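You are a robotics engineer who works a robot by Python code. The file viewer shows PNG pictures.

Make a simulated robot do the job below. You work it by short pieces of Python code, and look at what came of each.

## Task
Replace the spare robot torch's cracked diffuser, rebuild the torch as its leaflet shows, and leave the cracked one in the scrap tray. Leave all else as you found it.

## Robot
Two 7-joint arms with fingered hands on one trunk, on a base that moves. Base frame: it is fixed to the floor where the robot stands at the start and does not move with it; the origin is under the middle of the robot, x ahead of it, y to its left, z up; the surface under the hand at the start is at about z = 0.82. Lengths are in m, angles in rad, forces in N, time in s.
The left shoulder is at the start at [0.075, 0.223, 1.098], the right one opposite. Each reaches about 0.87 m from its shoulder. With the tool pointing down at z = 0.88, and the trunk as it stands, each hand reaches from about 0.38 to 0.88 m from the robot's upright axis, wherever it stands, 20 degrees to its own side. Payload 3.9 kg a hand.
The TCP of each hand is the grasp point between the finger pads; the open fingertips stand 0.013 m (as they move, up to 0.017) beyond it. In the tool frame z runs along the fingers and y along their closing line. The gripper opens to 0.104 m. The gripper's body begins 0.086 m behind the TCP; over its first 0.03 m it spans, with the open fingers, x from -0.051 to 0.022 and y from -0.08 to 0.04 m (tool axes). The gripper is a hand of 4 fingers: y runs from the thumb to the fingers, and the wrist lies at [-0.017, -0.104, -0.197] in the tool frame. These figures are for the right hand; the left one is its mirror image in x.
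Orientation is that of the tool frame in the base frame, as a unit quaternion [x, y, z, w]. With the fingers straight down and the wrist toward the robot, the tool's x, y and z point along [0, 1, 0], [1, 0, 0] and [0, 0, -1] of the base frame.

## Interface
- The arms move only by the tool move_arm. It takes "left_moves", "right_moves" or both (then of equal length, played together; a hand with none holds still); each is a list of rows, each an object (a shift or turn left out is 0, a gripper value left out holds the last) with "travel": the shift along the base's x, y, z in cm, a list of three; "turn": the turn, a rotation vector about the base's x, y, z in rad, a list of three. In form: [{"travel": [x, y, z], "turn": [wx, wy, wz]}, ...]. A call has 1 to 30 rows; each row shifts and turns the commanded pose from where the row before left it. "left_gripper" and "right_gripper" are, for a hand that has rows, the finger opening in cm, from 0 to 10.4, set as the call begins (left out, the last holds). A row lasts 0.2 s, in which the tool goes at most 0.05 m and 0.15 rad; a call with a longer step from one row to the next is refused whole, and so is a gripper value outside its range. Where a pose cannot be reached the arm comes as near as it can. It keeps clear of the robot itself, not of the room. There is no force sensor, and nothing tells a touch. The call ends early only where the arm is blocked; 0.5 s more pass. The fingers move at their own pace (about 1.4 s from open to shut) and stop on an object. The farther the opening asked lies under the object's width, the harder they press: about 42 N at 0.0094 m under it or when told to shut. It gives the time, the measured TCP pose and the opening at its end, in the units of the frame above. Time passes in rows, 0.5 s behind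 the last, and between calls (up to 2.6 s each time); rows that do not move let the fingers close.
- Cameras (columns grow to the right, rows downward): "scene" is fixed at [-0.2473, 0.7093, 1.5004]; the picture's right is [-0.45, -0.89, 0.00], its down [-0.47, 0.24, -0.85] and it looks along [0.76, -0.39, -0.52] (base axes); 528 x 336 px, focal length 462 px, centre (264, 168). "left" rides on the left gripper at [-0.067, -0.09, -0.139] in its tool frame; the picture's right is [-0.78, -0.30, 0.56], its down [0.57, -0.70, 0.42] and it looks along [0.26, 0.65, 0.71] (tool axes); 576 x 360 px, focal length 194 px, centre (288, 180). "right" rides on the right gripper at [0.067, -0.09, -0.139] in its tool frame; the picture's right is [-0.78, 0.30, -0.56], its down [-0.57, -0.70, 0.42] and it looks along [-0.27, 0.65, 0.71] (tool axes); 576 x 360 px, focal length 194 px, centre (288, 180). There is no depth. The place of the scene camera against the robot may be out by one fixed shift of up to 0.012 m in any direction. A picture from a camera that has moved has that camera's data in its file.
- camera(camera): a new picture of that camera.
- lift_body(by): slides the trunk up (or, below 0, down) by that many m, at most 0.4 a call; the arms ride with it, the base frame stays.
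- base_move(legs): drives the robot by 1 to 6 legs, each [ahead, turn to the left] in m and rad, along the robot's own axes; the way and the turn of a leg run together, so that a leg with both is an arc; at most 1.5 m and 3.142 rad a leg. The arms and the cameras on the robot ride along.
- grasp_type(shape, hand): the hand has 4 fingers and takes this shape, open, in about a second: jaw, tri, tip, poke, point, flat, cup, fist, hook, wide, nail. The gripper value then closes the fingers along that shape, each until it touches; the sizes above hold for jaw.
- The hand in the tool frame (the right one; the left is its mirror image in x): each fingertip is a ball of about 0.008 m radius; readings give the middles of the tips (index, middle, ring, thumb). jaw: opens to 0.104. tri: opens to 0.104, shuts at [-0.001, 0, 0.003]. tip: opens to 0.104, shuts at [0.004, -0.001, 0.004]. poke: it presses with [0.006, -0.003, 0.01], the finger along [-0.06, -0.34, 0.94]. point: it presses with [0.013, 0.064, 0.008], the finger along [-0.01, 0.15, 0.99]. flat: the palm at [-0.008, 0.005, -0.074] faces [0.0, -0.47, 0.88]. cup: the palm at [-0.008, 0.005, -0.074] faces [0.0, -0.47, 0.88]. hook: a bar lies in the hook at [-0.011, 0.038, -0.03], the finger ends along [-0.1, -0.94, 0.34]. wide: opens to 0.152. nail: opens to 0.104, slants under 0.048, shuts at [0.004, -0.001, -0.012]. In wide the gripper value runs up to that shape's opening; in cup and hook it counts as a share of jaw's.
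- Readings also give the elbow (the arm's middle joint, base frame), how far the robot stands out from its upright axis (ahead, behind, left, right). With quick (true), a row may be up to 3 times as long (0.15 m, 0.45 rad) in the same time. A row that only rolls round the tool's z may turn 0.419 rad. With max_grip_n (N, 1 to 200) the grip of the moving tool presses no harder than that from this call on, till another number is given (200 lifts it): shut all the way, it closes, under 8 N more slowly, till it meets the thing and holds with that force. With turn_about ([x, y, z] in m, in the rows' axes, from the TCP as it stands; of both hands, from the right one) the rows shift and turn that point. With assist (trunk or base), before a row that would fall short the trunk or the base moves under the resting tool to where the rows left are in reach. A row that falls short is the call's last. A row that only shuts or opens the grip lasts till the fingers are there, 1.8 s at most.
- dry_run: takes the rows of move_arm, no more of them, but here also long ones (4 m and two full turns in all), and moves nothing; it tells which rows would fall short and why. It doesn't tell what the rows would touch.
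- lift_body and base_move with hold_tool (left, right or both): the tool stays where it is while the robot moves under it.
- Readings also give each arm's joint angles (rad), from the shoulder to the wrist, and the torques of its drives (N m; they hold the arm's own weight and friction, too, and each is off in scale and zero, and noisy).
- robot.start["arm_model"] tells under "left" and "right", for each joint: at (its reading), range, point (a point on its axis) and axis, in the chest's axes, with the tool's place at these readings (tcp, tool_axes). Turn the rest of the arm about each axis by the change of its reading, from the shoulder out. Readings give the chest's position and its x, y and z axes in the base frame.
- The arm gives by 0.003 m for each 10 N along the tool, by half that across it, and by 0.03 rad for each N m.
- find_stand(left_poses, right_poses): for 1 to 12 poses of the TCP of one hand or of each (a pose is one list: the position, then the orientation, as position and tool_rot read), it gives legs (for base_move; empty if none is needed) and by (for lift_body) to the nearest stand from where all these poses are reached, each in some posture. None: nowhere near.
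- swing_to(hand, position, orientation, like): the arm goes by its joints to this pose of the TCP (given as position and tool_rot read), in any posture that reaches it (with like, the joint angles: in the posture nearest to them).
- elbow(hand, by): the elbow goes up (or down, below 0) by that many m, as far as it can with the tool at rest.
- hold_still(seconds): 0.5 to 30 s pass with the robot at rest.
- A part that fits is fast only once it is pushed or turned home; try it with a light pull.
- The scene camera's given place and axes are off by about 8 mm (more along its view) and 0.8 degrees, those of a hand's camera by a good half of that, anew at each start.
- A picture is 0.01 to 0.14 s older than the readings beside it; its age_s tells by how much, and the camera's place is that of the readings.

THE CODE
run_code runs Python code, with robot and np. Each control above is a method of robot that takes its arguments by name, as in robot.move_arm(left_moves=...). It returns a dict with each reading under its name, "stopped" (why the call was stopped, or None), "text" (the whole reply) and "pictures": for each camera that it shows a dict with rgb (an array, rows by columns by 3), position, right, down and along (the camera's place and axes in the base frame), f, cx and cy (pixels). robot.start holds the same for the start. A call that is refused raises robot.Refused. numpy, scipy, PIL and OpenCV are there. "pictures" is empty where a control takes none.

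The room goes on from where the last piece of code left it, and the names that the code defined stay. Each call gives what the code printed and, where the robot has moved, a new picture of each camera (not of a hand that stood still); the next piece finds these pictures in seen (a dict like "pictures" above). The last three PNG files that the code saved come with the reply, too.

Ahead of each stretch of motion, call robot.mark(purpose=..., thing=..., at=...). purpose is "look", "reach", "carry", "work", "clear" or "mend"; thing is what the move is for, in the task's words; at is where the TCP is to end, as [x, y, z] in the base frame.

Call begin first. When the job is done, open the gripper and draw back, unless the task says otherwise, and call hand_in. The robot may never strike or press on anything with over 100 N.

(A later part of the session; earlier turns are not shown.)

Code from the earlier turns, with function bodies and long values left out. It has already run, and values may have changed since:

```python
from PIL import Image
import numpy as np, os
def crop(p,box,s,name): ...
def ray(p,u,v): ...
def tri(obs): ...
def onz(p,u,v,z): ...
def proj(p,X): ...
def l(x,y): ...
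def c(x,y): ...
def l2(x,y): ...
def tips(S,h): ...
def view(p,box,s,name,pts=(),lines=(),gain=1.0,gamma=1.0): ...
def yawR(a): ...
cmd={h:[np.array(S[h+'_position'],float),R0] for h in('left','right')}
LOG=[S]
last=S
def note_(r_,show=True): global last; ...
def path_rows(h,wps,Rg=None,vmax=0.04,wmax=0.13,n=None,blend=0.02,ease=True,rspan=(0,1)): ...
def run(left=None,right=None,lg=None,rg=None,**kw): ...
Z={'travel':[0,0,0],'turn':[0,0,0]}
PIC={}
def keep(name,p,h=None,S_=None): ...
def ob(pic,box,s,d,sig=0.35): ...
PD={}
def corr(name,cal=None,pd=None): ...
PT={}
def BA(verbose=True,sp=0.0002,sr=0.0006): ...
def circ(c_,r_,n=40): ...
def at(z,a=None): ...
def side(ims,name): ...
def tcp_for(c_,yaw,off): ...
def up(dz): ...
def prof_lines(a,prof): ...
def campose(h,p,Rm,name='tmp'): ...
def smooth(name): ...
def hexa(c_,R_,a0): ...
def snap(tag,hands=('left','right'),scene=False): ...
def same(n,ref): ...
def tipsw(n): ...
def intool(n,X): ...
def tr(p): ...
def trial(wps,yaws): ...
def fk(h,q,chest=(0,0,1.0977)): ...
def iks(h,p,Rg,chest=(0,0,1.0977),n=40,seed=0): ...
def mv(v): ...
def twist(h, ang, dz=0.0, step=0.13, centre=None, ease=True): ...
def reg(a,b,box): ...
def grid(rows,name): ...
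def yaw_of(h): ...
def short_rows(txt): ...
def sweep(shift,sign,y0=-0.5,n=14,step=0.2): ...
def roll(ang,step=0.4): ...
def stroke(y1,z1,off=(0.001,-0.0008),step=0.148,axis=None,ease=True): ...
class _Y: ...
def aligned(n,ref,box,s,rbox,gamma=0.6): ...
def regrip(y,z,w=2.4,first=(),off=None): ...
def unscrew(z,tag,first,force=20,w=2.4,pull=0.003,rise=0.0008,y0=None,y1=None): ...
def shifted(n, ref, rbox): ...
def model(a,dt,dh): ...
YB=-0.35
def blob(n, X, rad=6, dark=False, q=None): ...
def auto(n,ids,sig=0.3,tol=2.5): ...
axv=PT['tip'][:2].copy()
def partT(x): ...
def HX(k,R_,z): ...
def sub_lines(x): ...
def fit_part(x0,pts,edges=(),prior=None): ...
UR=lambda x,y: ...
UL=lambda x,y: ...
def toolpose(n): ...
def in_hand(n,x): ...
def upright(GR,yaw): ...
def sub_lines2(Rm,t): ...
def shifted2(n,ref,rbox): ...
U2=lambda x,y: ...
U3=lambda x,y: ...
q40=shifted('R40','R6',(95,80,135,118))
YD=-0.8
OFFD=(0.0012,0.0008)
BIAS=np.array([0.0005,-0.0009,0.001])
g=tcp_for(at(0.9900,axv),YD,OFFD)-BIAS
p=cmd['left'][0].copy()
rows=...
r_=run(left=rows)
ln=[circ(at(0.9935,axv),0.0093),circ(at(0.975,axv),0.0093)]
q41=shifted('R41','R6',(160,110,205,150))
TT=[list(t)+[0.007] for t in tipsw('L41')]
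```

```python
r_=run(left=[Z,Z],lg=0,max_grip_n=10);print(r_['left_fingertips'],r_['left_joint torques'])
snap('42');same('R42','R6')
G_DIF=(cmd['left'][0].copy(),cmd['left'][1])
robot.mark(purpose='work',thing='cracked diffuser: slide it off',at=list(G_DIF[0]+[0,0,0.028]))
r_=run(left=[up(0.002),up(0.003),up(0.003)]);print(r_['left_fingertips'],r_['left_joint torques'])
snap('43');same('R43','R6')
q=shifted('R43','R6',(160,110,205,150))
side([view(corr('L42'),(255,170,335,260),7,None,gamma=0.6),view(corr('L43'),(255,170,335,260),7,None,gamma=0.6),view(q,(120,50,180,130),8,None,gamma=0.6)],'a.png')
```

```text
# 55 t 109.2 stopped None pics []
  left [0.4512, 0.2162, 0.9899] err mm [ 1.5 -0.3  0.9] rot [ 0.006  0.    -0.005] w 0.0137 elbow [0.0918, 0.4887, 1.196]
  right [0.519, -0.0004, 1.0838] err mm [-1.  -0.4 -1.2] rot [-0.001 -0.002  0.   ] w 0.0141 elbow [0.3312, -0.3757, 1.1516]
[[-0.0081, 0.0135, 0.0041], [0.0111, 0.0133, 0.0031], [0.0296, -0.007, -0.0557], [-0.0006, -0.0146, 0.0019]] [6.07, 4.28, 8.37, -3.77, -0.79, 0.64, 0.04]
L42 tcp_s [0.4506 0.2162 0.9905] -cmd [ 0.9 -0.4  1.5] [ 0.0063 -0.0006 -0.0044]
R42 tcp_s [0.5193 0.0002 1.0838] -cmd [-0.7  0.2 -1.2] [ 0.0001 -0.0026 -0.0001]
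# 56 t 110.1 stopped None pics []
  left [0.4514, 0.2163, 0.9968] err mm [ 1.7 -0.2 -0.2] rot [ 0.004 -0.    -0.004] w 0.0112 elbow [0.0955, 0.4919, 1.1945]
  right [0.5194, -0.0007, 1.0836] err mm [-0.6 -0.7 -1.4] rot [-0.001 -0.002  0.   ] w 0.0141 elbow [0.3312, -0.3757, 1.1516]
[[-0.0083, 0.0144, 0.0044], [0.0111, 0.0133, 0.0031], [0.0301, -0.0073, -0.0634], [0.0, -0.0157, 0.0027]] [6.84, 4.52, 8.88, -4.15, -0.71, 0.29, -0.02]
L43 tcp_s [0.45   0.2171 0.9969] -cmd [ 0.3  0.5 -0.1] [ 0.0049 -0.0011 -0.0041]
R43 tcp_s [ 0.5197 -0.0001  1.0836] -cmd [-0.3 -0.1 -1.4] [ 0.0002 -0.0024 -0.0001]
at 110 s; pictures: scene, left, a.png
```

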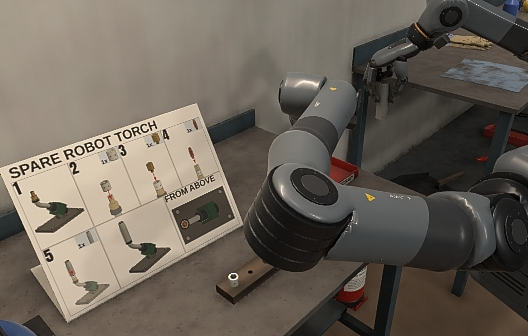

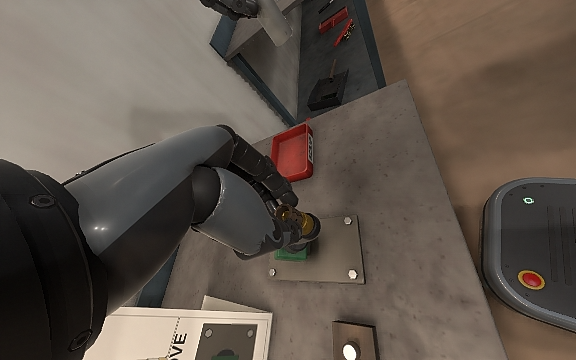

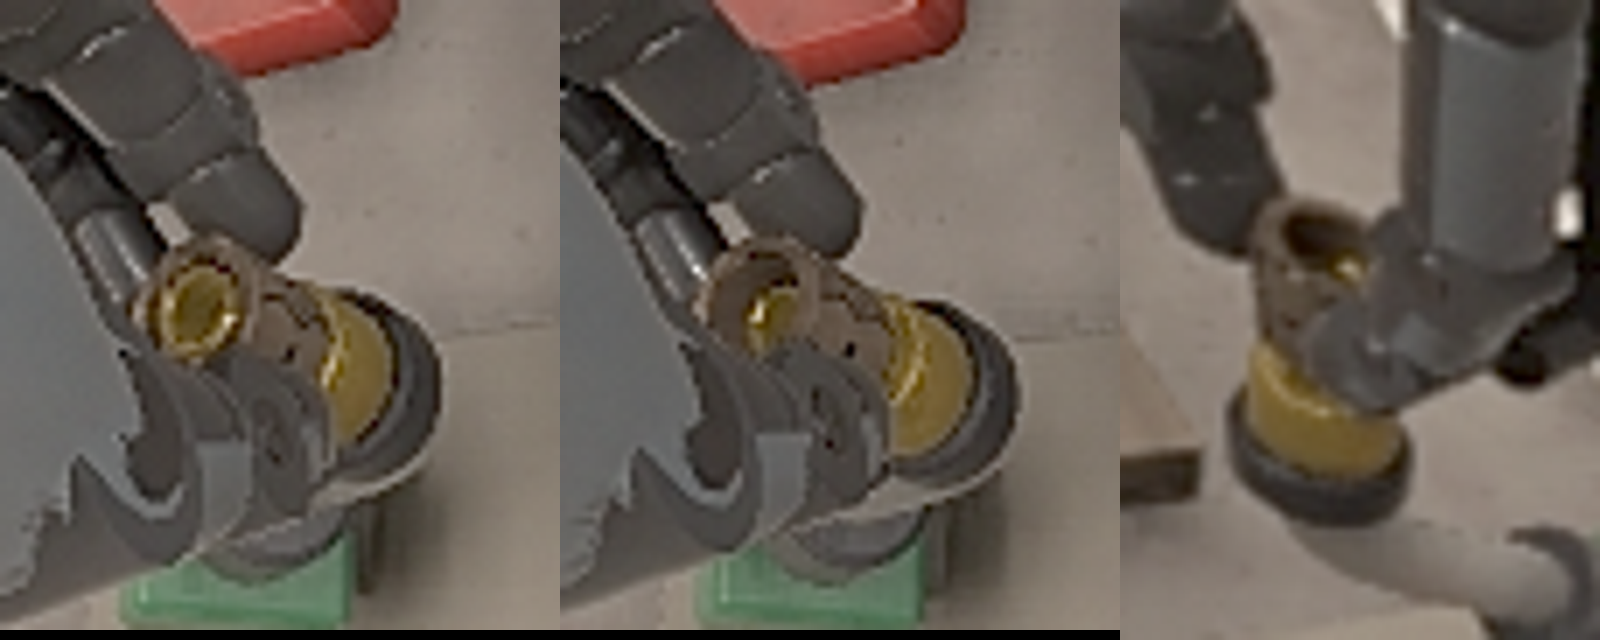

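```python
p=cmd['left'][0].copy()
TR=np.array([0.621,0.057,0.8405])
def tray_rows(yy,mid,rs=(0.1,0.8)):
    sv=cmd['left'][0].copy();cmd['left'][0]=p+[0,0,0.016]
    r1=path_rows('left',[p+[0,0,0.04]]+mid+[TR+[0,0,0.05],TR],yawR(yy),vmax=0.035,blend=[0.02]+[0.05]*len(mid)+[0.03],rspan=rs);cmd['left'][0]=sv
    return [up(0.007),up(0.009)]+r1
for yy in(-0.3,-0.8,-1.24):
  for mid in([[0.55,0.17,0.99]],[[0.55,0.17,1.03]],[[0.5,0.17,0.96]]):
    rows=tray_rows(yy,mid);print(yy,mid,len(rows),robot.dry_run(left_moves=rows)['text'].split('\n')[0][:260])
print(np.round(iks('left',TR,yawR(-1.24),n=20),2))
```

```text
-0.3 [[0.55, 0.17, 0.99]] 14 every row is in reach
-0.3 [[0.55, 0.17, 1.03]] 14 every row is in reach
-0.3 [[0.5, 0.17, 0.96]] 14 every row is in reach
-0.8 [[0.55, 0.17, 0.99]] 14 every row is in reach
-0.8 [[0.55, 0.17, 1.03]] 14 every row is in reach
-0.8 [[0.5, 0.17, 0.96]] 14 every row is in reach
-1.24 [[0.55, 0.17, 0.99]] 14 every row is in reach
-1.24 [[0.55, 0.17, 1.03]] 14 every row is in reach
-1.24 [[0.5, 0.17, 0.96]] 14 every row is in reach
[[ 0.76  0.47 -0.47  1.58  1.13 -1.43 -0.49  0.3   0.31  0.93]
 [ 0.77  0.48 -0.48  1.58  1.14 -1.42 -0.49  0.3   0.31  0.94]
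 [ 0.81  0.49 -0.38  1.21 -1.94  1.38  2.3   0.31  0.32  0.95]
 [ 1.51  0.92 -1.78  1.29 -0.69  0.7   2.11  0.34  0.36  1.14]
 [ 2.04 -0.37  2.47  1.21 -1.19 -1.36 -1.77  0.31  0.03  1.16]
 [ 2.07 -0.32  2.56  1.21 -1.27 -1.32 -1.78  0.31  0.04  1.17]
 [ 1.67  0.92 -1.78  1.58  2.21 -0.6  -0.59  0.34  0.35  1.18]
 [ 2.08  0.56 -2.46  1.33 -2.83 -0.59 -1.39  0.35  0.23  1.26]
 [ 2.12  0.49 -2.56  1.3  -2.65 -0.64 -1.49  0.35  0.21  1.26]]
at 110 s; pictures: scene
```

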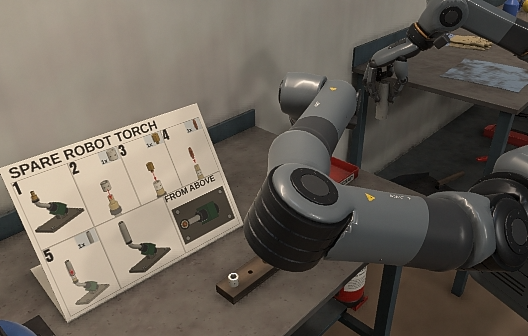

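```python
robot.mark(purpose='carry',thing='cracked diffuser, to the scrap tray',at=list(TR))
sv=cmd['left'][0].copy();cmd['left'][0]=p+[0,0,0.016]
r1=path_rows('left',[p+[0,0,0.036],[0.54,0.175,1.01],[0.60,0.125,0.94]],yawR(-1.15),vmax=0.035,blend=[0.015,0.05],rspan=(0.1,1));cmd['left'][0]=sv
rows=[up(0.007),up(0.009)]+r1
print(len(rows),robot.dry_run(left_moves=rows+[mv(TR+[0,0,0.045]-[0.60,0.125,0.94]),up(-0.045)])['text'].split('\n')[0][:260])
r_=run(left=rows);print(r_['left_fingertips'],r_['left_joint angles'])
snap('44',scene=True);same('R44','R6')
Image.fromarray(PIC['R44']['rgb']).resize((1152,720)).save('a.png')
```

```text
10 every row is in reach
# 57 t 114.0 stopped None pics []
  left [0.5999, 0.1251, 0.9407] err mm [-0.1  0.1  0.7] rot [-0.003 -0.005 -0.006] w 0.0122 elbow [0.2926, 0.4163, 1.0318]
  right [0.5191, -0.0004, 1.0838] err mm [-0.9 -0.4 -1.2] rot [-0.001 -0.002  0.   ] w 0.0133 elbow [0.3312, -0.3757, 1.1516]
[[-0.0087, 0.0136, 0.004], [0.0106, 0.0115, 0.0038], [0.0297, -0.0053, -0.0644], [-0.0003, -0.0153, 0.0025]] [0.944, 0.977, -0.613, 1.796, 1.56, -1.302, -0.288]
L44 tcp_s [0.6004 0.1257 0.9408] -cmd [0.4 0.7 0.8] [-0.0018 -0.0048 -0.0065]
R44 tcp_s [0.5193 0.0002 1.0838] -cmd [-0.7  0.2 -1.2] [-0.     -0.0027 -0.0001]
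at 114 s; pictures: scene, left, a.png
```

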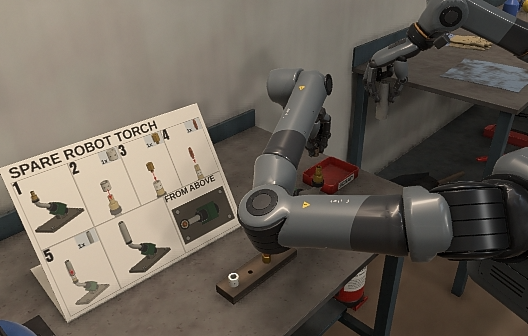

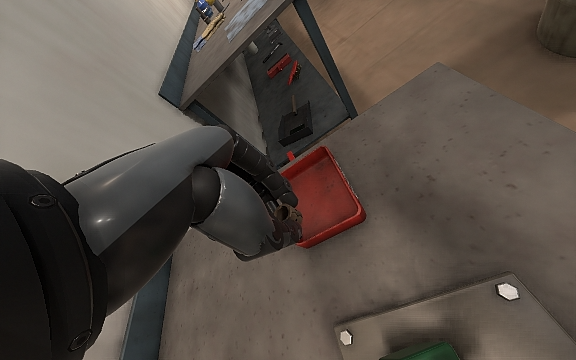

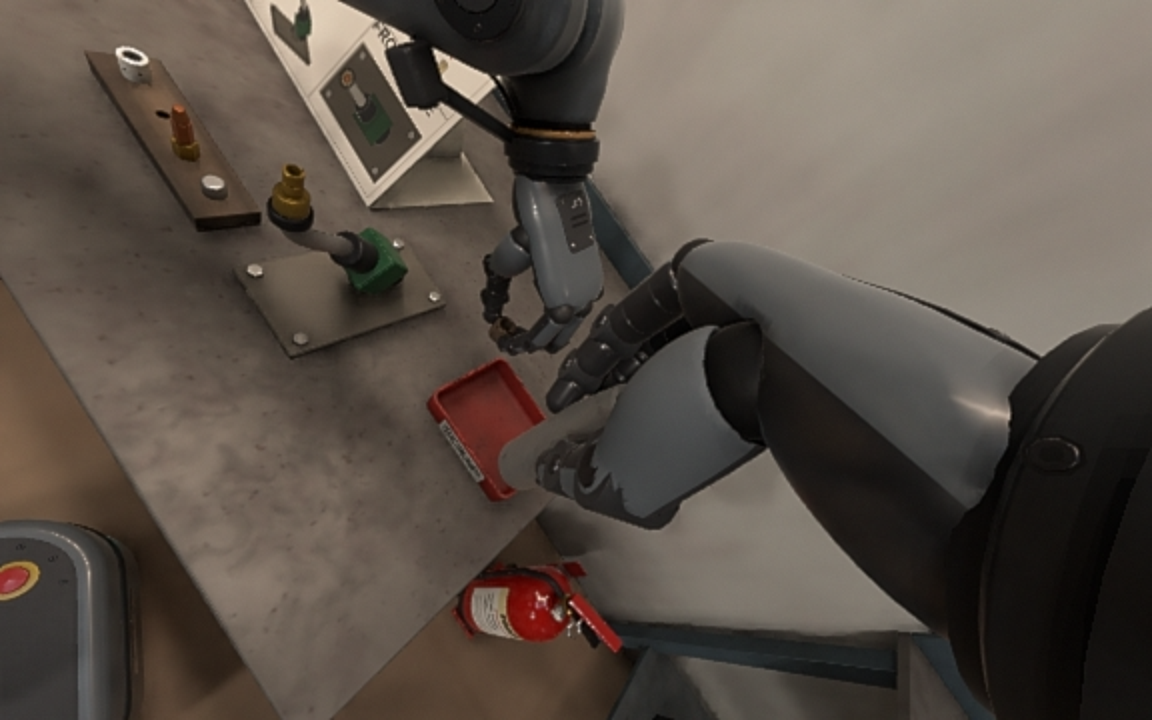

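```python
def clear_(r_=None):
    r_=r_ or last;_,_,pts=fk('left',r_['left_joint angles'],r_['chest position'] if 'chest position' in r_ else (0,0,1.0977))
    a,b=pts[3],pts[5];X=at(0.993,axv);t=np.clip((X-a)@(b-a)/((b-a)@(b-a)),0,1)
    return round(float(np.linalg.norm(a+t*(b-a)-X)),3)
print(clear_())
r_=note_(robot.elbow(hand='left',by=0.17));print(r_['left_joint angles'],clear_())
rows=path_rows('left',[TR+[0,0.003,0.045]],yawR(-1.24),vmax=0.03)
print(robot.dry_run(left_moves=rows+[up(-0.045)])['text'].split('\n')[0][:260])
r_=run(left=rows);print(r_['left_fingertips'],r_['left_joint angles'],clear_())
snap('45',scene=True);same('R45','R6')
Image.fromarray(PIC['R45']['rgb']).resize((1152,720)).save('a.png')
view(corr('L45'),(200,100,420,300),5,'b.png',pts=[[0.621,0.057,0.823]],gamma=0.7)
```

```text
0.134
# 58 t 115.7 stopped None pics []
  left [0.6011, 0.1251, 0.9406] err mm [1.1 0.1 0.6] rot [ 0.001 -0.006 -0.004] w 0.0122 elbow [0.2808, 0.4167, 1.2026]
  right [0.519, -0.0008, 1.0837] err mm [-1.  -0.8 -1.3] rot [-0.001 -0.002  0.   ] w 0.0136 elbow [0.3294, -0.3757, 1.151]
[1.702, 1.246, -1.604, 1.791, 2.128, -0.796, -0.45] 0.176
every row is in reach
# 59 t 116.8 stopped None pics []
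  left [0.6199, 0.0607, 0.886] err mm [-1.1  0.7  0.5] rot [-0.002 -0.    -0.011] w 0.0122 elbow [0.3308, 0.3711, 1.1731]
  right [0.5187, -0.0002, 1.084] err mm [-1.3 -0.2 -1. ] rot [-0.001 -0.002  0.   ] w 0.0136 elbow [0.3307, -0.376, 1.151]
[[-0.0087, 0.0136, 0.004], [0.0106, 0.0115, 0.0038], [0.0297, -0.0053, -0.0644], [-0.0003, -0.0153, 0.0025]] [1.632, 1.004, -1.606, 1.632, 2.105, -0.737, -0.508] 0.136
L45 tcp_s [0.6199 0.0611 0.8861] -cmd [-1.1  1.1  0.6] [-0.0012 -0.0014 -0.0109]
R45 tcp_s [0.519  0.0005 1.084 ] -cmd [-1.   0.5 -1. ] [-0.0001 -0.0027 -0.    ]
at 117 s; pictures: scene, left, a.png, b.png
```

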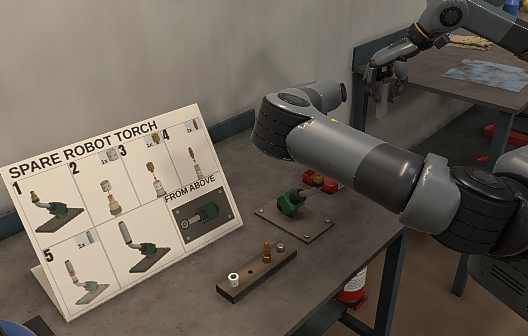

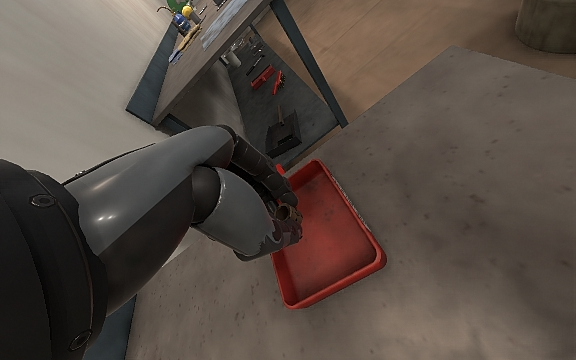

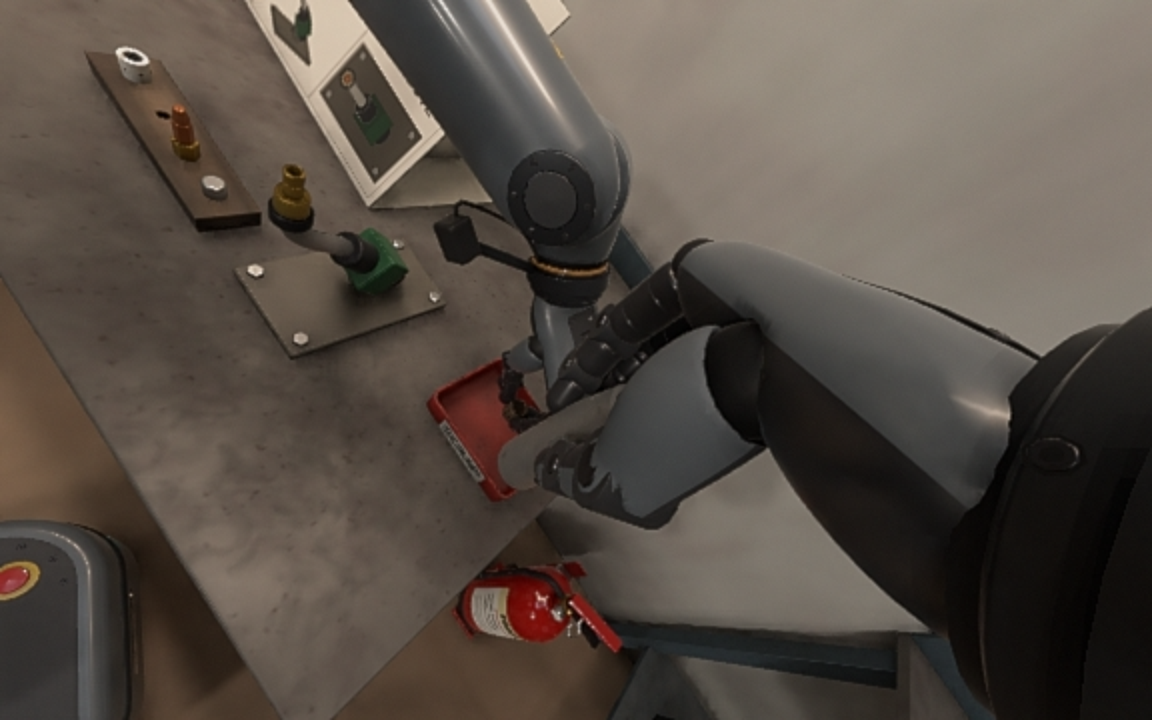

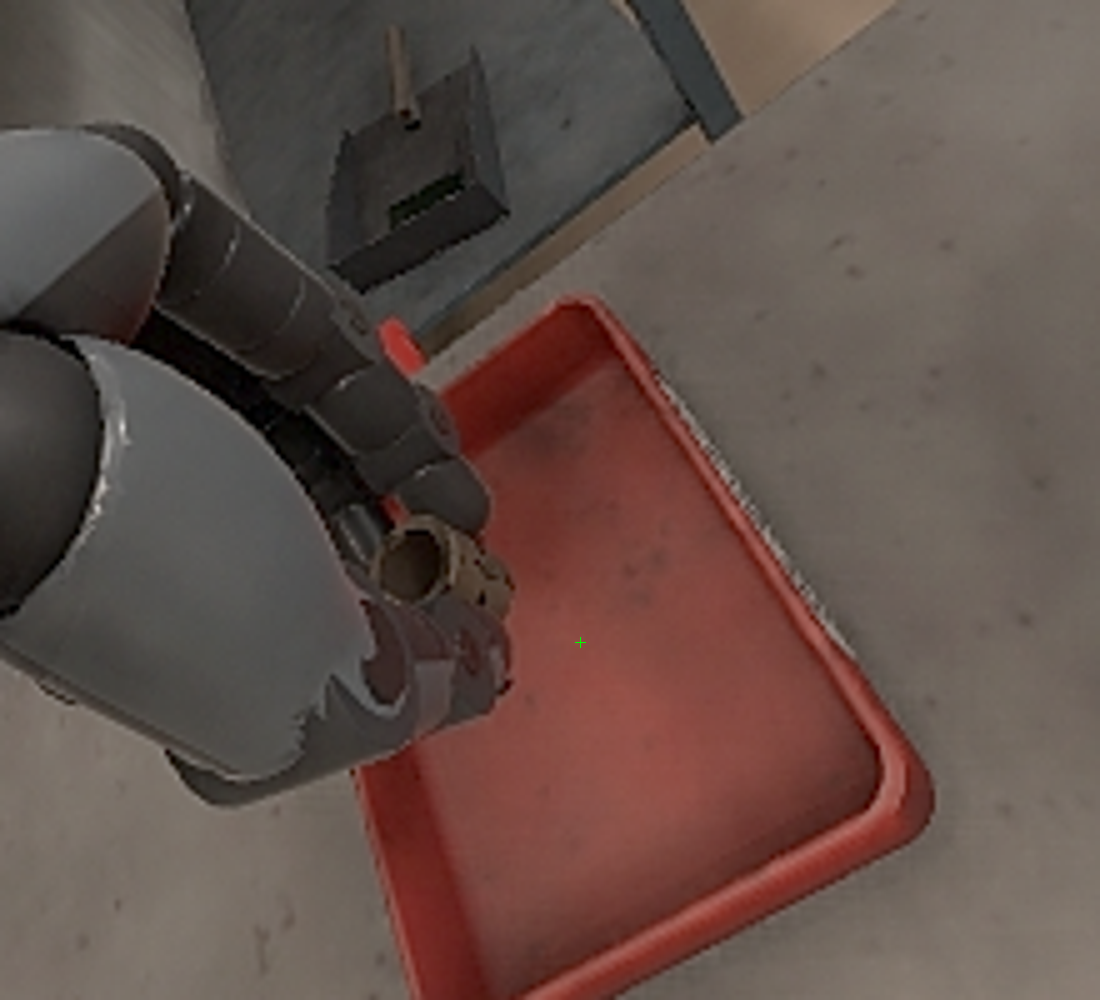

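```python
r_=run(left=[up(-0.01),up(-0.016),up(-0.011),up(-0.005),up(-0.003)]);print(r_['left_joint torques'],LOG[-2]['left_joint torques'],clear_())
snap('46');same('R46','R6')
print(tri([(corr('L45'),200+615/5,100+358/5),(corr('L7'),*proj(corr('L7'),onz(corr('L45'),200+615/5,100+358/5,0.824)))]))
view(corr('L46'),(220,130,400,290),6,'a.png',gamma=0.7)
view(corr('R46'),(200,160,300,260),8,'b.png',gamma=0.7)
```

```text
# 60 t 118.3 stopped None pics []
  left [0.6205, 0.0617, 0.8396] err mm [-0.5  1.7 -0.9] rot [-0.001 -0.004 -0.011] w 0.0112 elbow [0.3389, 0.365, 1.1558]
  right [0.5185, 0.0004, 1.0833] err mm [-1.5  0.4 -1.7] rot [-0.001 -0.002  0.   ] w 0.0136 elbow [0.3308, -0.3744, 1.1479]
[15.99, 5.94, 9.59, -2.14, -0.55, 0.53, 0.0] [16.58, 4.42, 9.92, -2.61, -0.62, 0.7, 0.04] 0.105
L46 tcp_s [0.6204 0.061  0.8404] -cmd [-0.6  1.  -0.1] [-0.0012 -0.0047 -0.011 ]
R46 tcp_s [0.5193 0.0009 1.0832] -cmd [-0.7  0.9 -1.8] [ 0.0002 -0.0026 -0.0002]
(array([ 0.6015, -0.0133,  0.824 ]), [0.0, 0.0])
at 118 s; pictures: scene, left, a.png, b.png
```

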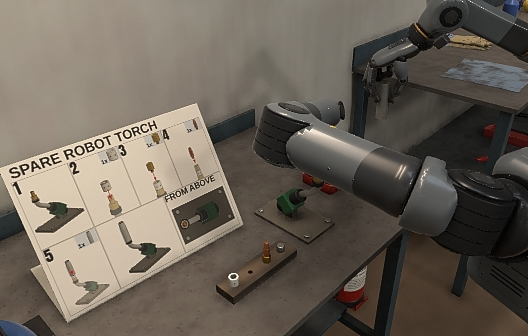

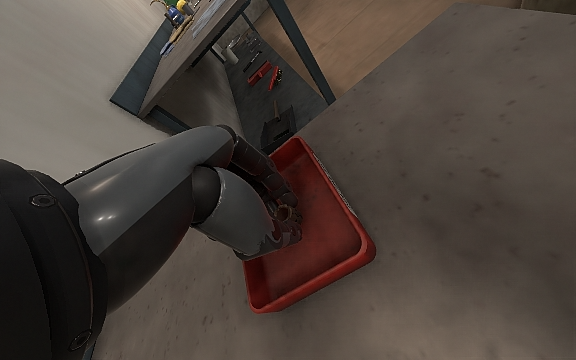

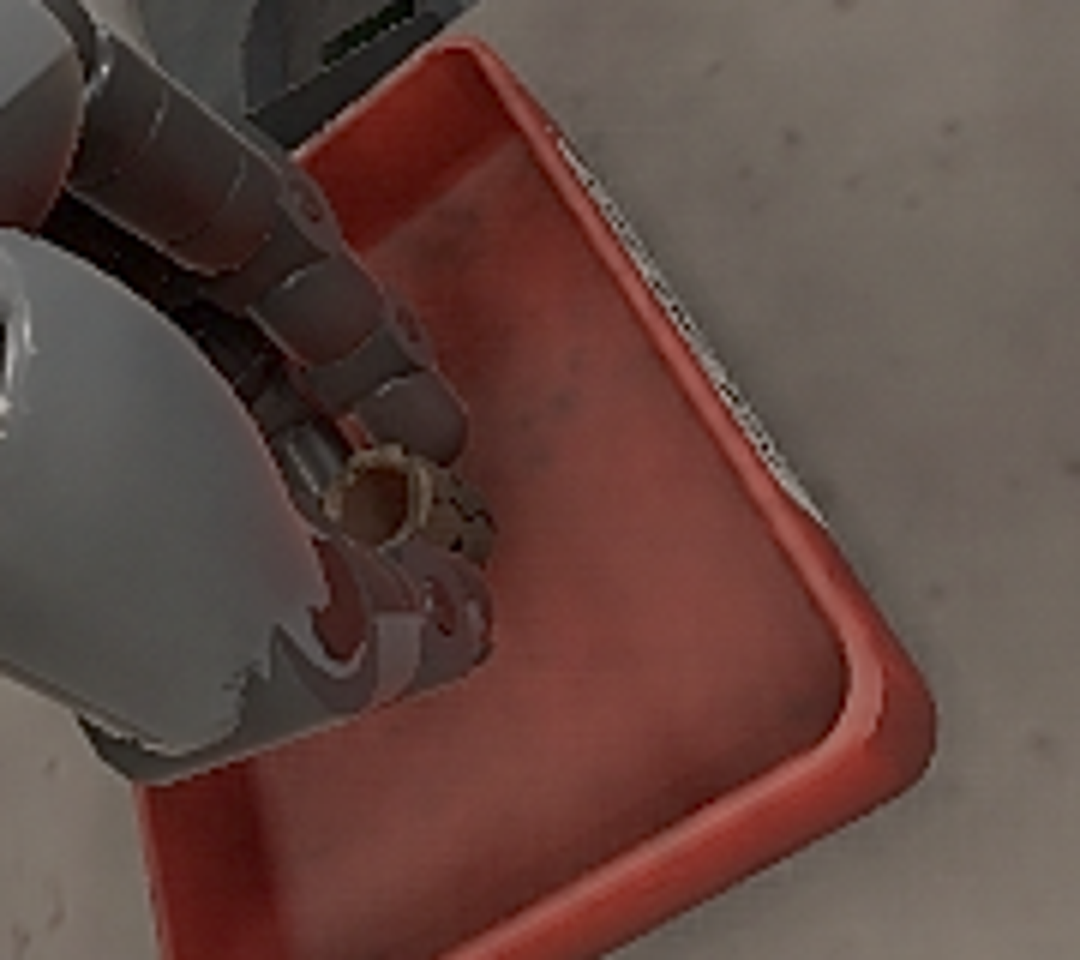

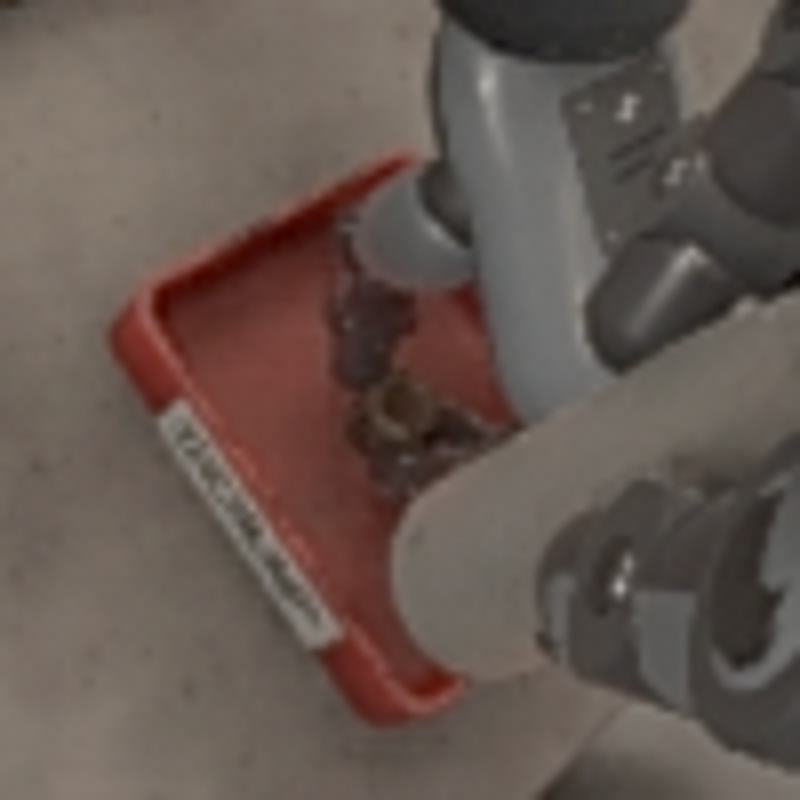

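```python
robot.mark(purpose='clear',thing='cracked diffuser, left in the scrap tray',at=[0.62,0.065,0.92])
r_=run(left=[Z],lg=3.2)
snap('47');same('R47','R6')
YN=-0.4
gN=tcp_for(np.r_[PT['dif'][:2],0.8555],YN,OFFD)-[-0.0004,-0.0005,0.001]
robot.mark(purpose='reach',thing='new diffuser',at=list(gN))
p=cmd['left'][0].copy()
rows=path_rows('left',[p+[0,0.005,0.09],[0.56,0.18,1.03],[0.45,0.30,1.04],gN+[0,0,0.11],gN+[0,0,0.035]],yawR(YN),vmax=0.042,blend=[0.04,0.05,0.06,0.05],rspan=(0.25,0.9))
t=robot.dry_run(left_moves=rows+[up(-0.035),up(0.08),{'travel':[5,-14,9]},{'travel':[3.2,-10,0]},up(-0.04)])['text'].split('\n')[0];print(len(rows),t[:260])
view(corr('L47'),(220,130,400,290),5,'a.png',gamma=0.7)
if t.startswith('every'):
    r_=run(left=rows);print(r_['left_fingertips'],r_['left_joint angles'])
    snap('48',scene=True);same('R48','R6')
    view(corr('L48'),(230,150,380,300),7,'b.png',lines=[circ(PT['dif'],0.0095)],gamma=0.8)
    view(corr('R48'),(200,160,300,260),7,'c.png',gamma=0.7)
```

```text
# 61 t 119.6 stopped None pics []
  left [0.6205, 0.0618, 0.8401] err mm [-0.5  1.8 -0.4] rot [-0.002 -0.    -0.007] w 0.0298 elbow [0.3388, 0.3659, 1.1565]
  right [0.5197, -0.0005, 1.0836] err mm [-0.3 -0.5 -1.4] rot [-0.001 -0.002  0.   ] w 0.0136 elbow [0.3308, -0.3744, 1.1479]
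L47 tcp_s [0.6204 0.0611 0.8408] -cmd [-0.6  1.1  0.3] [-0.0016 -0.0023 -0.0086]
R47 tcp_s [0.5194 0.0001 1.0839] -cmd [-0.6  0.1 -1.1] [-0.0002 -0.0017 -0.0001]
18 every row is in reach
# 62 t 123.6 stopped None pics []
  left [0.3673, 0.4564, 0.8917] err mm [-0.9 -1.   2.2] rot [ 0.004 -0.002 -0.009] w 0.0301 elbow [-0.0593, 0.459, 1.178]
  right [0.5195, -0.0003, 1.0839] err mm [-0.5 -0.3 -1.1] rot [-0.001 -0.002  0.   ] w 0.0139 elbow [0.3325, -0.3755, 1.1501]
[[-0.0093, 0.0231, 0.004], [0.011, 0.0234, 0.0044], [0.0298, -0.007, -0.0542], [0.0004, -0.025, 0.0027]] [1.593, 2.512, -1.871, 2.356, 1.93, -0.735, -0.45]
L48 tcp_s [0.3664 0.4563 0.8914] -cmd [-1.8 -1.1  1.9] [ 0.0055 -0.0033 -0.0095]
R48 tcp_s [0.5192 0.0003 1.0843] -cmd [-0.8  0.3 -0.7] [-0.0003 -0.002  -0.0001]
at 124 s; pictures: scene, left, a.png, b.png, c.png
```

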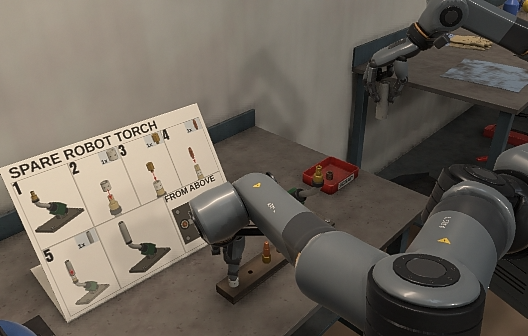

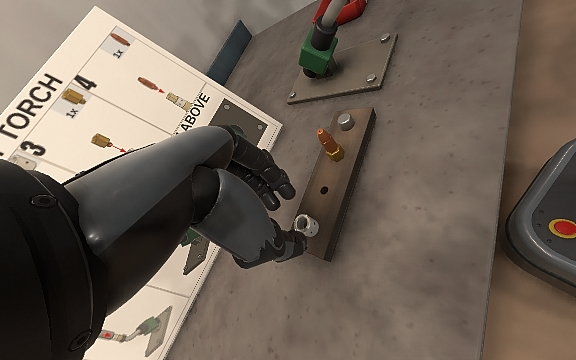

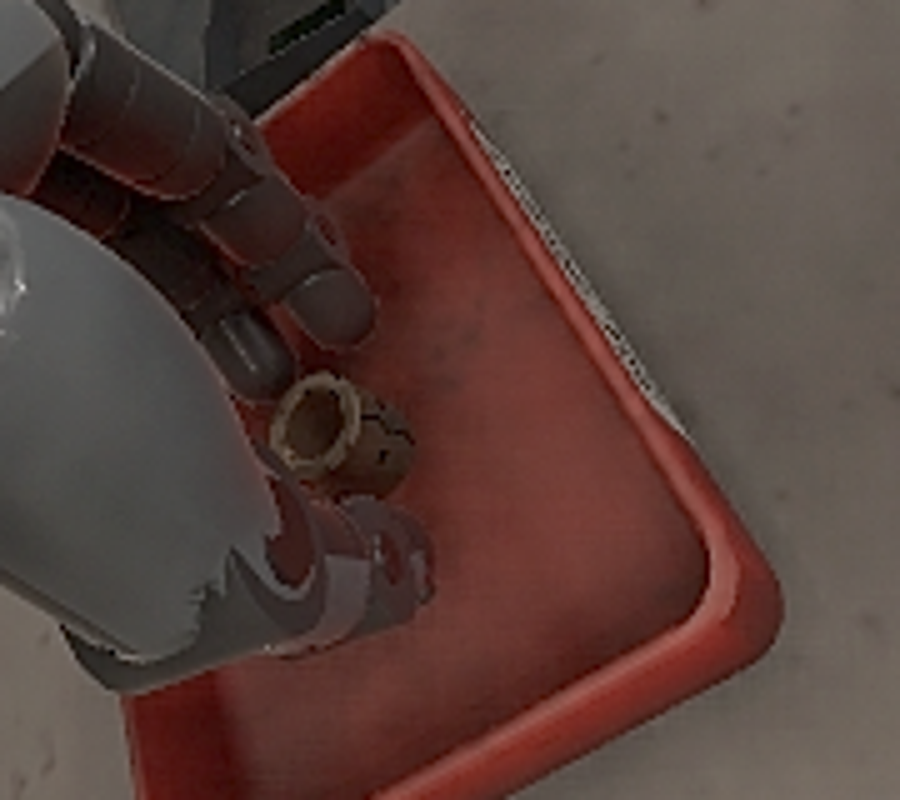

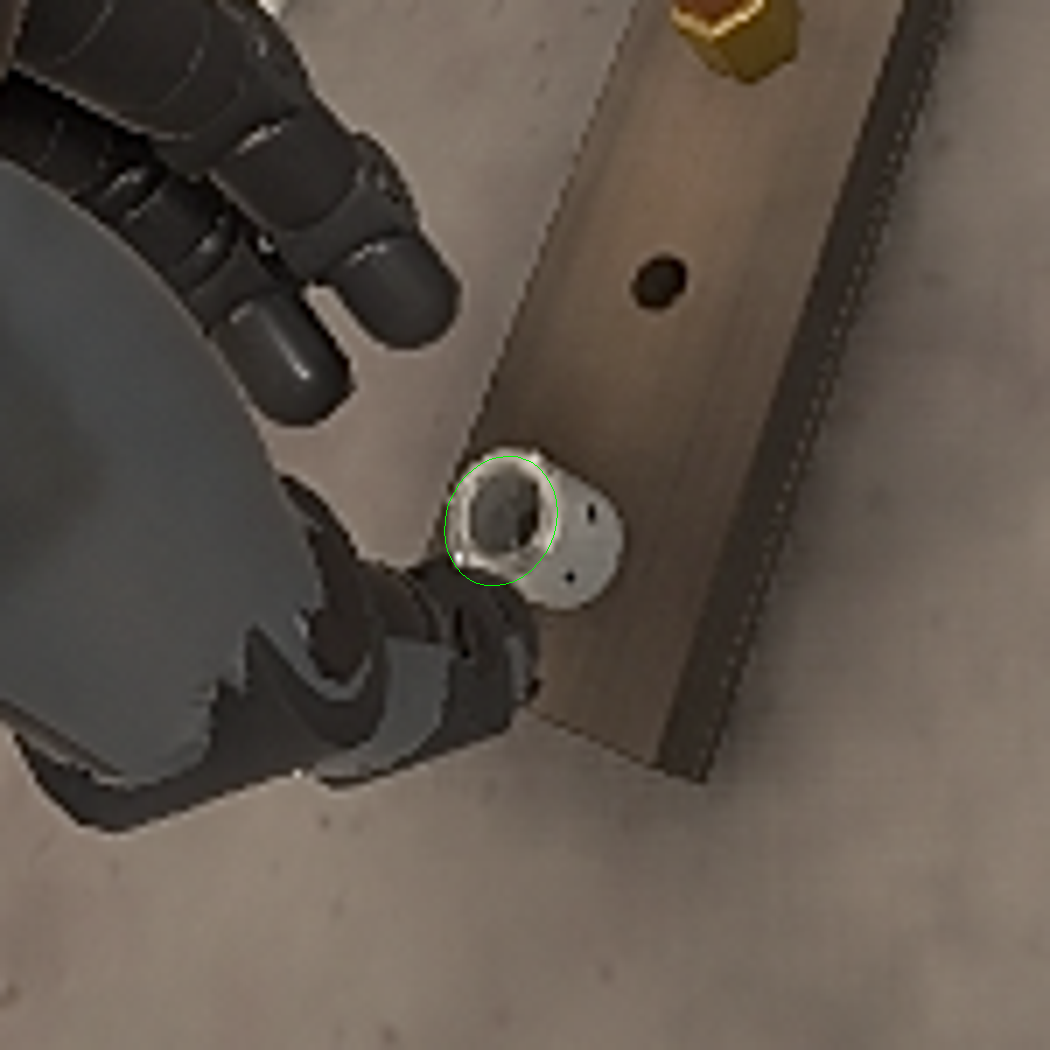

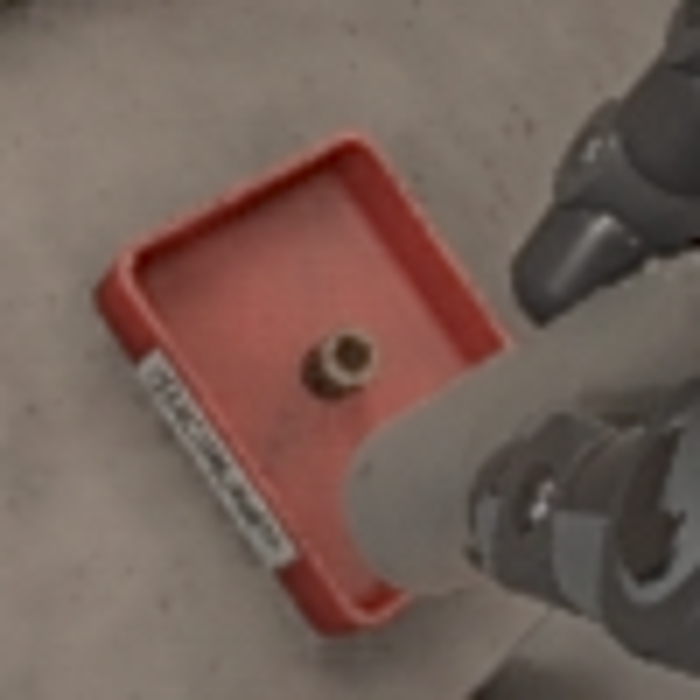

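```python
ob('L48',(230,150),7,dict(dif=(503,512),h2=(660,282)),0.25)
ob('L48',(230,150),7,dict(kNL=(657,765)),0.6)
BA(verbose=False,sp=0.0006,sr=0.0012)
print(PT['dif'],PT['h2'],PT['spig'],PD['L48'])
t0,Rt=toolpose('L48');print(t0-cmd['left'][0])
want=tcp_for(np.r_[PT['dif'][:2],0.8402+0.0155],YN,OFFD);d=want-t0;print(d)
rows=path_rows('left',[cmd['left'][0]+np.r_[d[:2],-0.015],cmd['left'][0]+d+[0,0,0.0005]],vmax=0.012)
r_=run(left=rows);print(r_['left_fingertips'],r_['left_joint angles'])
snap('49',scene=True);same('R49','R6')
print(intool('L49',PT['dif']))
TT=[list(t)+[0.007] for t in tipsw('L49')]
ln=[circ(PT['dif'],0.0095),circ(np.r_[PT['dif'][:2],0.8402],0.0095)]
q=shifted('R49','R6',(160,110,205,150))
side([view(corr('L49'),(255,170,335,260),9,None,TT,lines=ln,gamma=0.7),view(q,(35,5,105,65),11,None,TT,lines=ln,gamma=0.6)],'a.png')
```

```text
[0.3689 0.4572 0.8603] [0.3833 0.4146 0.8408] [0.4514 0.2159 0.9936] [-0.      0.0005 -0.0001  0.0004  0.0001  0.0001]
[-0.0018 -0.0005  0.0018]
[ 0.0013 -0.0005 -0.0356]
# 63 t 124.6 stopped None pics []
  left [0.3701, 0.4559, 0.8566] err mm [ 0.6 -1.   2.2] rot [ 0.004 -0.002 -0.009] w 0.0301 elbow [-0.0455, 0.4639, 1.1837]
  right [0.5198, -0.0002, 1.0836] err mm [-0.2 -0.2 -1.4] rot [-0.001 -0.002  0.   ] w 0.0139 elbow [0.3323, -0.3755, 1.1521]
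[[-0.0093, 0.0231, 0.004], [0.011, 0.0234, 0.0044], [0.0298, -0.007, -0.0542], [0.0004, -0.025, 0.0027]] [1.552, 2.447, -1.957, 2.335, 1.89, -0.614, -0.466]
L49 tcp_s [0.3702 0.4571 0.8561] -cmd [0.6 0.2 1.8] [ 0.005  -0.0033 -0.0098]
R49 tcp_s [0.5195 0.0004 1.0839] -cmd [-0.5  0.4 -1.1] [-0.0003 -0.0017 -0.0001]
[-0.0005 -0.0012 -0.0041]
at 125 s; pictures: scene, left, a.png
```

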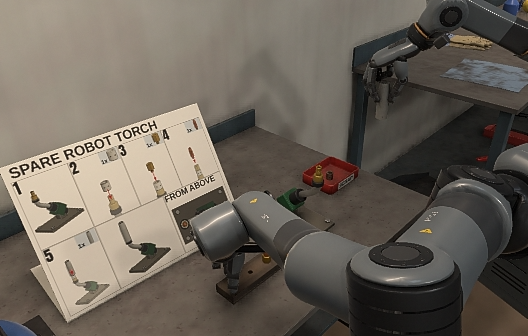

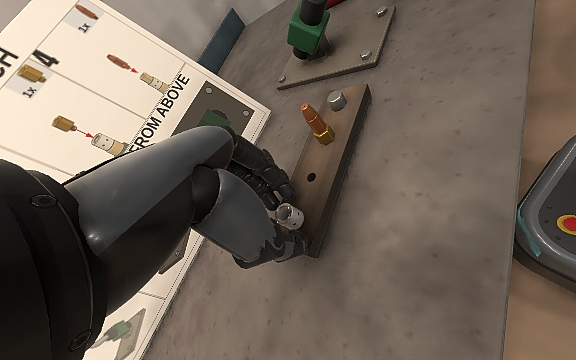

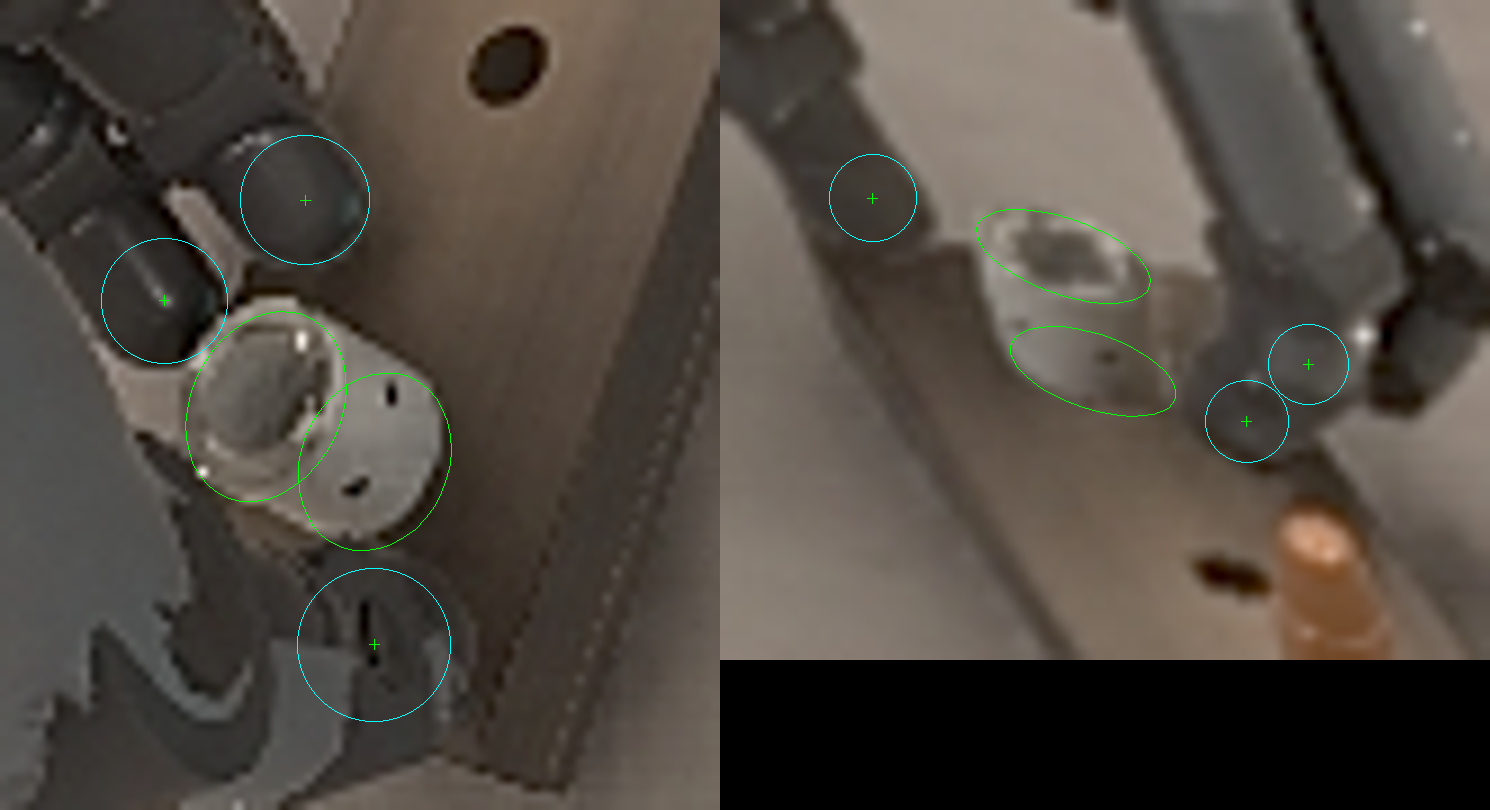

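```python
r_=run(left=[mv([-0.0009,-0.0015,0])],lg=2.5)
r_=run(left=[Z,Z,Z],lg=0,max_grip_n=10);print(r_['left_fingertips'],r_['left_joint torques'])
snap('50');same('R50','R6')
gT=tcp_for(at(0.9905,axv),YN,OFFD)-[0.0005,-0.0005,0.0012]
robot.mark(purpose='carry',thing='new diffuser, onto the torch neck',at=list(gT))
r_=run(left=[up(0.003),up(0.005),up(0.008),up(0.01)]);print(r_['left_fingertips'],r_['left_joint torques'])
snap('51');same('R51','R6')
side([view(corr(n),(255,170,335,260),9,None,gamma=0.7) for n in('L50','L51')],'a.png')
```

```text
# 64 t 125.3 stopped None pics []
  left [0.3684, 0.4567, 0.8549] err mm [-0.2  1.3  0.5] rot [ 0.007 -0.003 -0.009] w 0.0251 elbow [-0.043, 0.4669, 1.1832]
  right [0.5196, -0.0005, 1.0837] err mm [-0.4 -0.5 -1.3] rot [-0.001 -0.002  0.   ] w 0.0139 elbow [0.3288, -0.3742, 1.152]
# 65 t 126.9 stopped None pics []
  left [0.3684, 0.4569, 0.8547] err mm [-0.2  1.5  0.3] rot [ 0.005 -0.004 -0.009] w 0.0126 elbow [-0.043, 0.4669, 1.1832]
  right [0.5196, -0.0004, 1.0837] err mm [-0.4 -0.4 -1.3] rot [-0.001 -0.002  0.   ] w 0.0139 elbow [0.3305, -0.378, 1.1516]
[[-0.0076, 0.0143, 0.0046], [0.0112, 0.0139, 0.0038], [0.0301, -0.0077, -0.0603], [-0.0002, -0.0145, 0.0034]] [2.01, 0.7, 8.28, -0.99, -0.54, 0.63, 0.0]
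L50 tcp_s [0.3681 0.4568 0.8555] -cmd [-0.5  1.4  1.1] [ 0.0054 -0.0035 -0.01  ]
R50 tcp_s [0.5193 0.0002 1.084 ] -cmd [-0.7  0.2 -1. ] [-0.0003 -0.0018 -0.0001]
# 66 t 128.1 stopped None pics []
  left [0.3693, 0.4557, 0.8817] err mm [0.7 0.3 1.3] rot [ 0.006 -0.006 -0.01 ] w 0.0126 elbow [-0.056, 0.4612, 1.1829]
  right [0.5195, -0.0006, 1.0838] err mm [-0.5 -0.6 -1.2] rot [-0.001 -0.002  0.   ] w 0.0139 elbow [0.3305, -0.378, 1.1516]
[[-0.0076, 0.0143, 0.0046], [0.0112, 0.0139, 0.0038], [0.0294, -0.005, -0.0642], [-0.0002, -0.0145, 0.0034]] [2.24, 0.15, 8.62, -1.41, -0.53, 0.54, 0.06]
L51 tcp_s [0.3685 0.4557 0.8816] -cmd [-0.2  0.3  1.2] [ 0.0068 -0.0049 -0.0093]
R51 tcp_s [0.5192 0.     1.0842] -cmd [-0.8  0.  -0.8] [-0.0002 -0.0018 -0.0001]
at 128 s; pictures: scene, left, a.png
```

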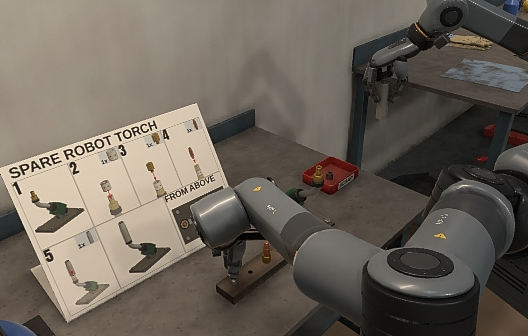

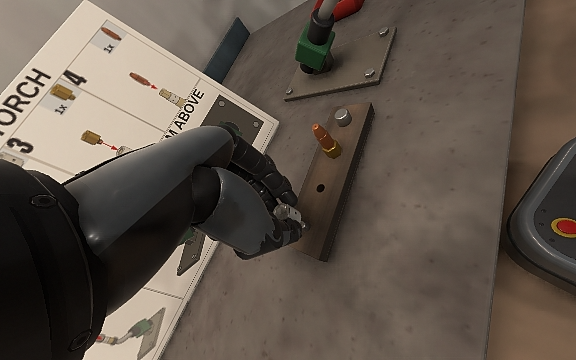

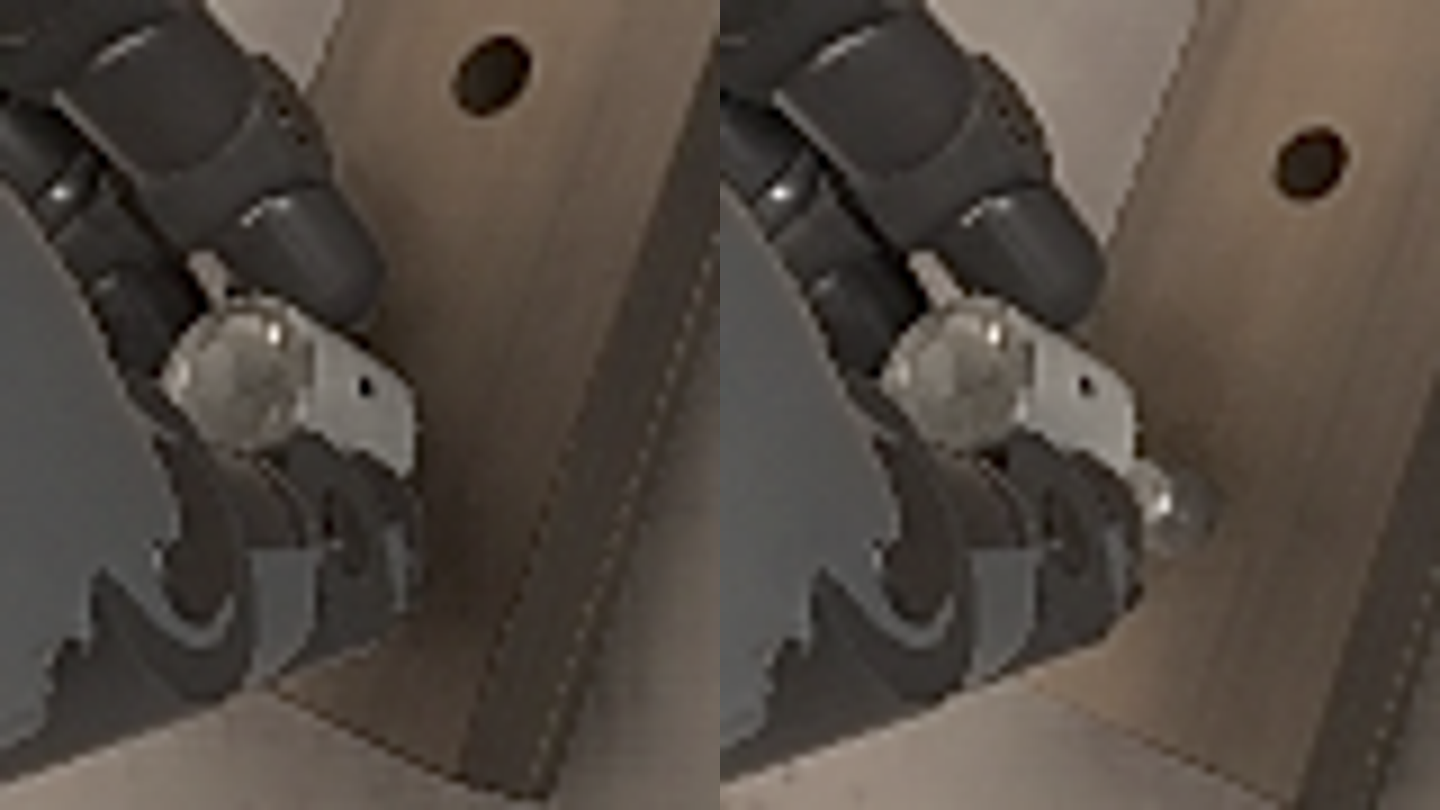

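```python
p=cmd['left'][0].copy();YN=-0.3
gT=tcp_for(at(0.9905,axv),YN,OFFD)-[0.0005,-0.0007,0.0012]
rows=path_rows('left',[p+[0,0,0.08],[0.425,0.29,1.045],gT+[0,0,0.05],gT+[0,0,0.027]],yawR(YN),vmax=0.038,blend=[0.04,0.05,0.015])
t=robot.dry_run(left_moves=rows+[up(-0.027)])['text'].split('\n')[0];print(len(rows),t[:260])
if t.startswith('every'):
    r_=run(left=rows);print(r_['left_fingertips'],r_['left_joint angles'])
    snap('52',scene=True);same('R52','R6')
    auto('L52',['bNL','bNR','bFR','peg'])
    q52=shifted('R52','R6',(131,98,160,120))
    side([view(corr('L52'),(262,185,337,255),12,None,gamma=0.7),view(q52,(120,45,175,120),12,None,gamma=0.7)],'a.png')
```

```text
11 left hand would fall short: row 12 (row 12: joint 2, 4 at its end (1 is at the shoulder); short by 0.025 m and 0.0 rad; another posture of the arm reaches the last pose; with assist the robot looks for a place from which the rows are in reach)
at 128 s; pictures: scene
```

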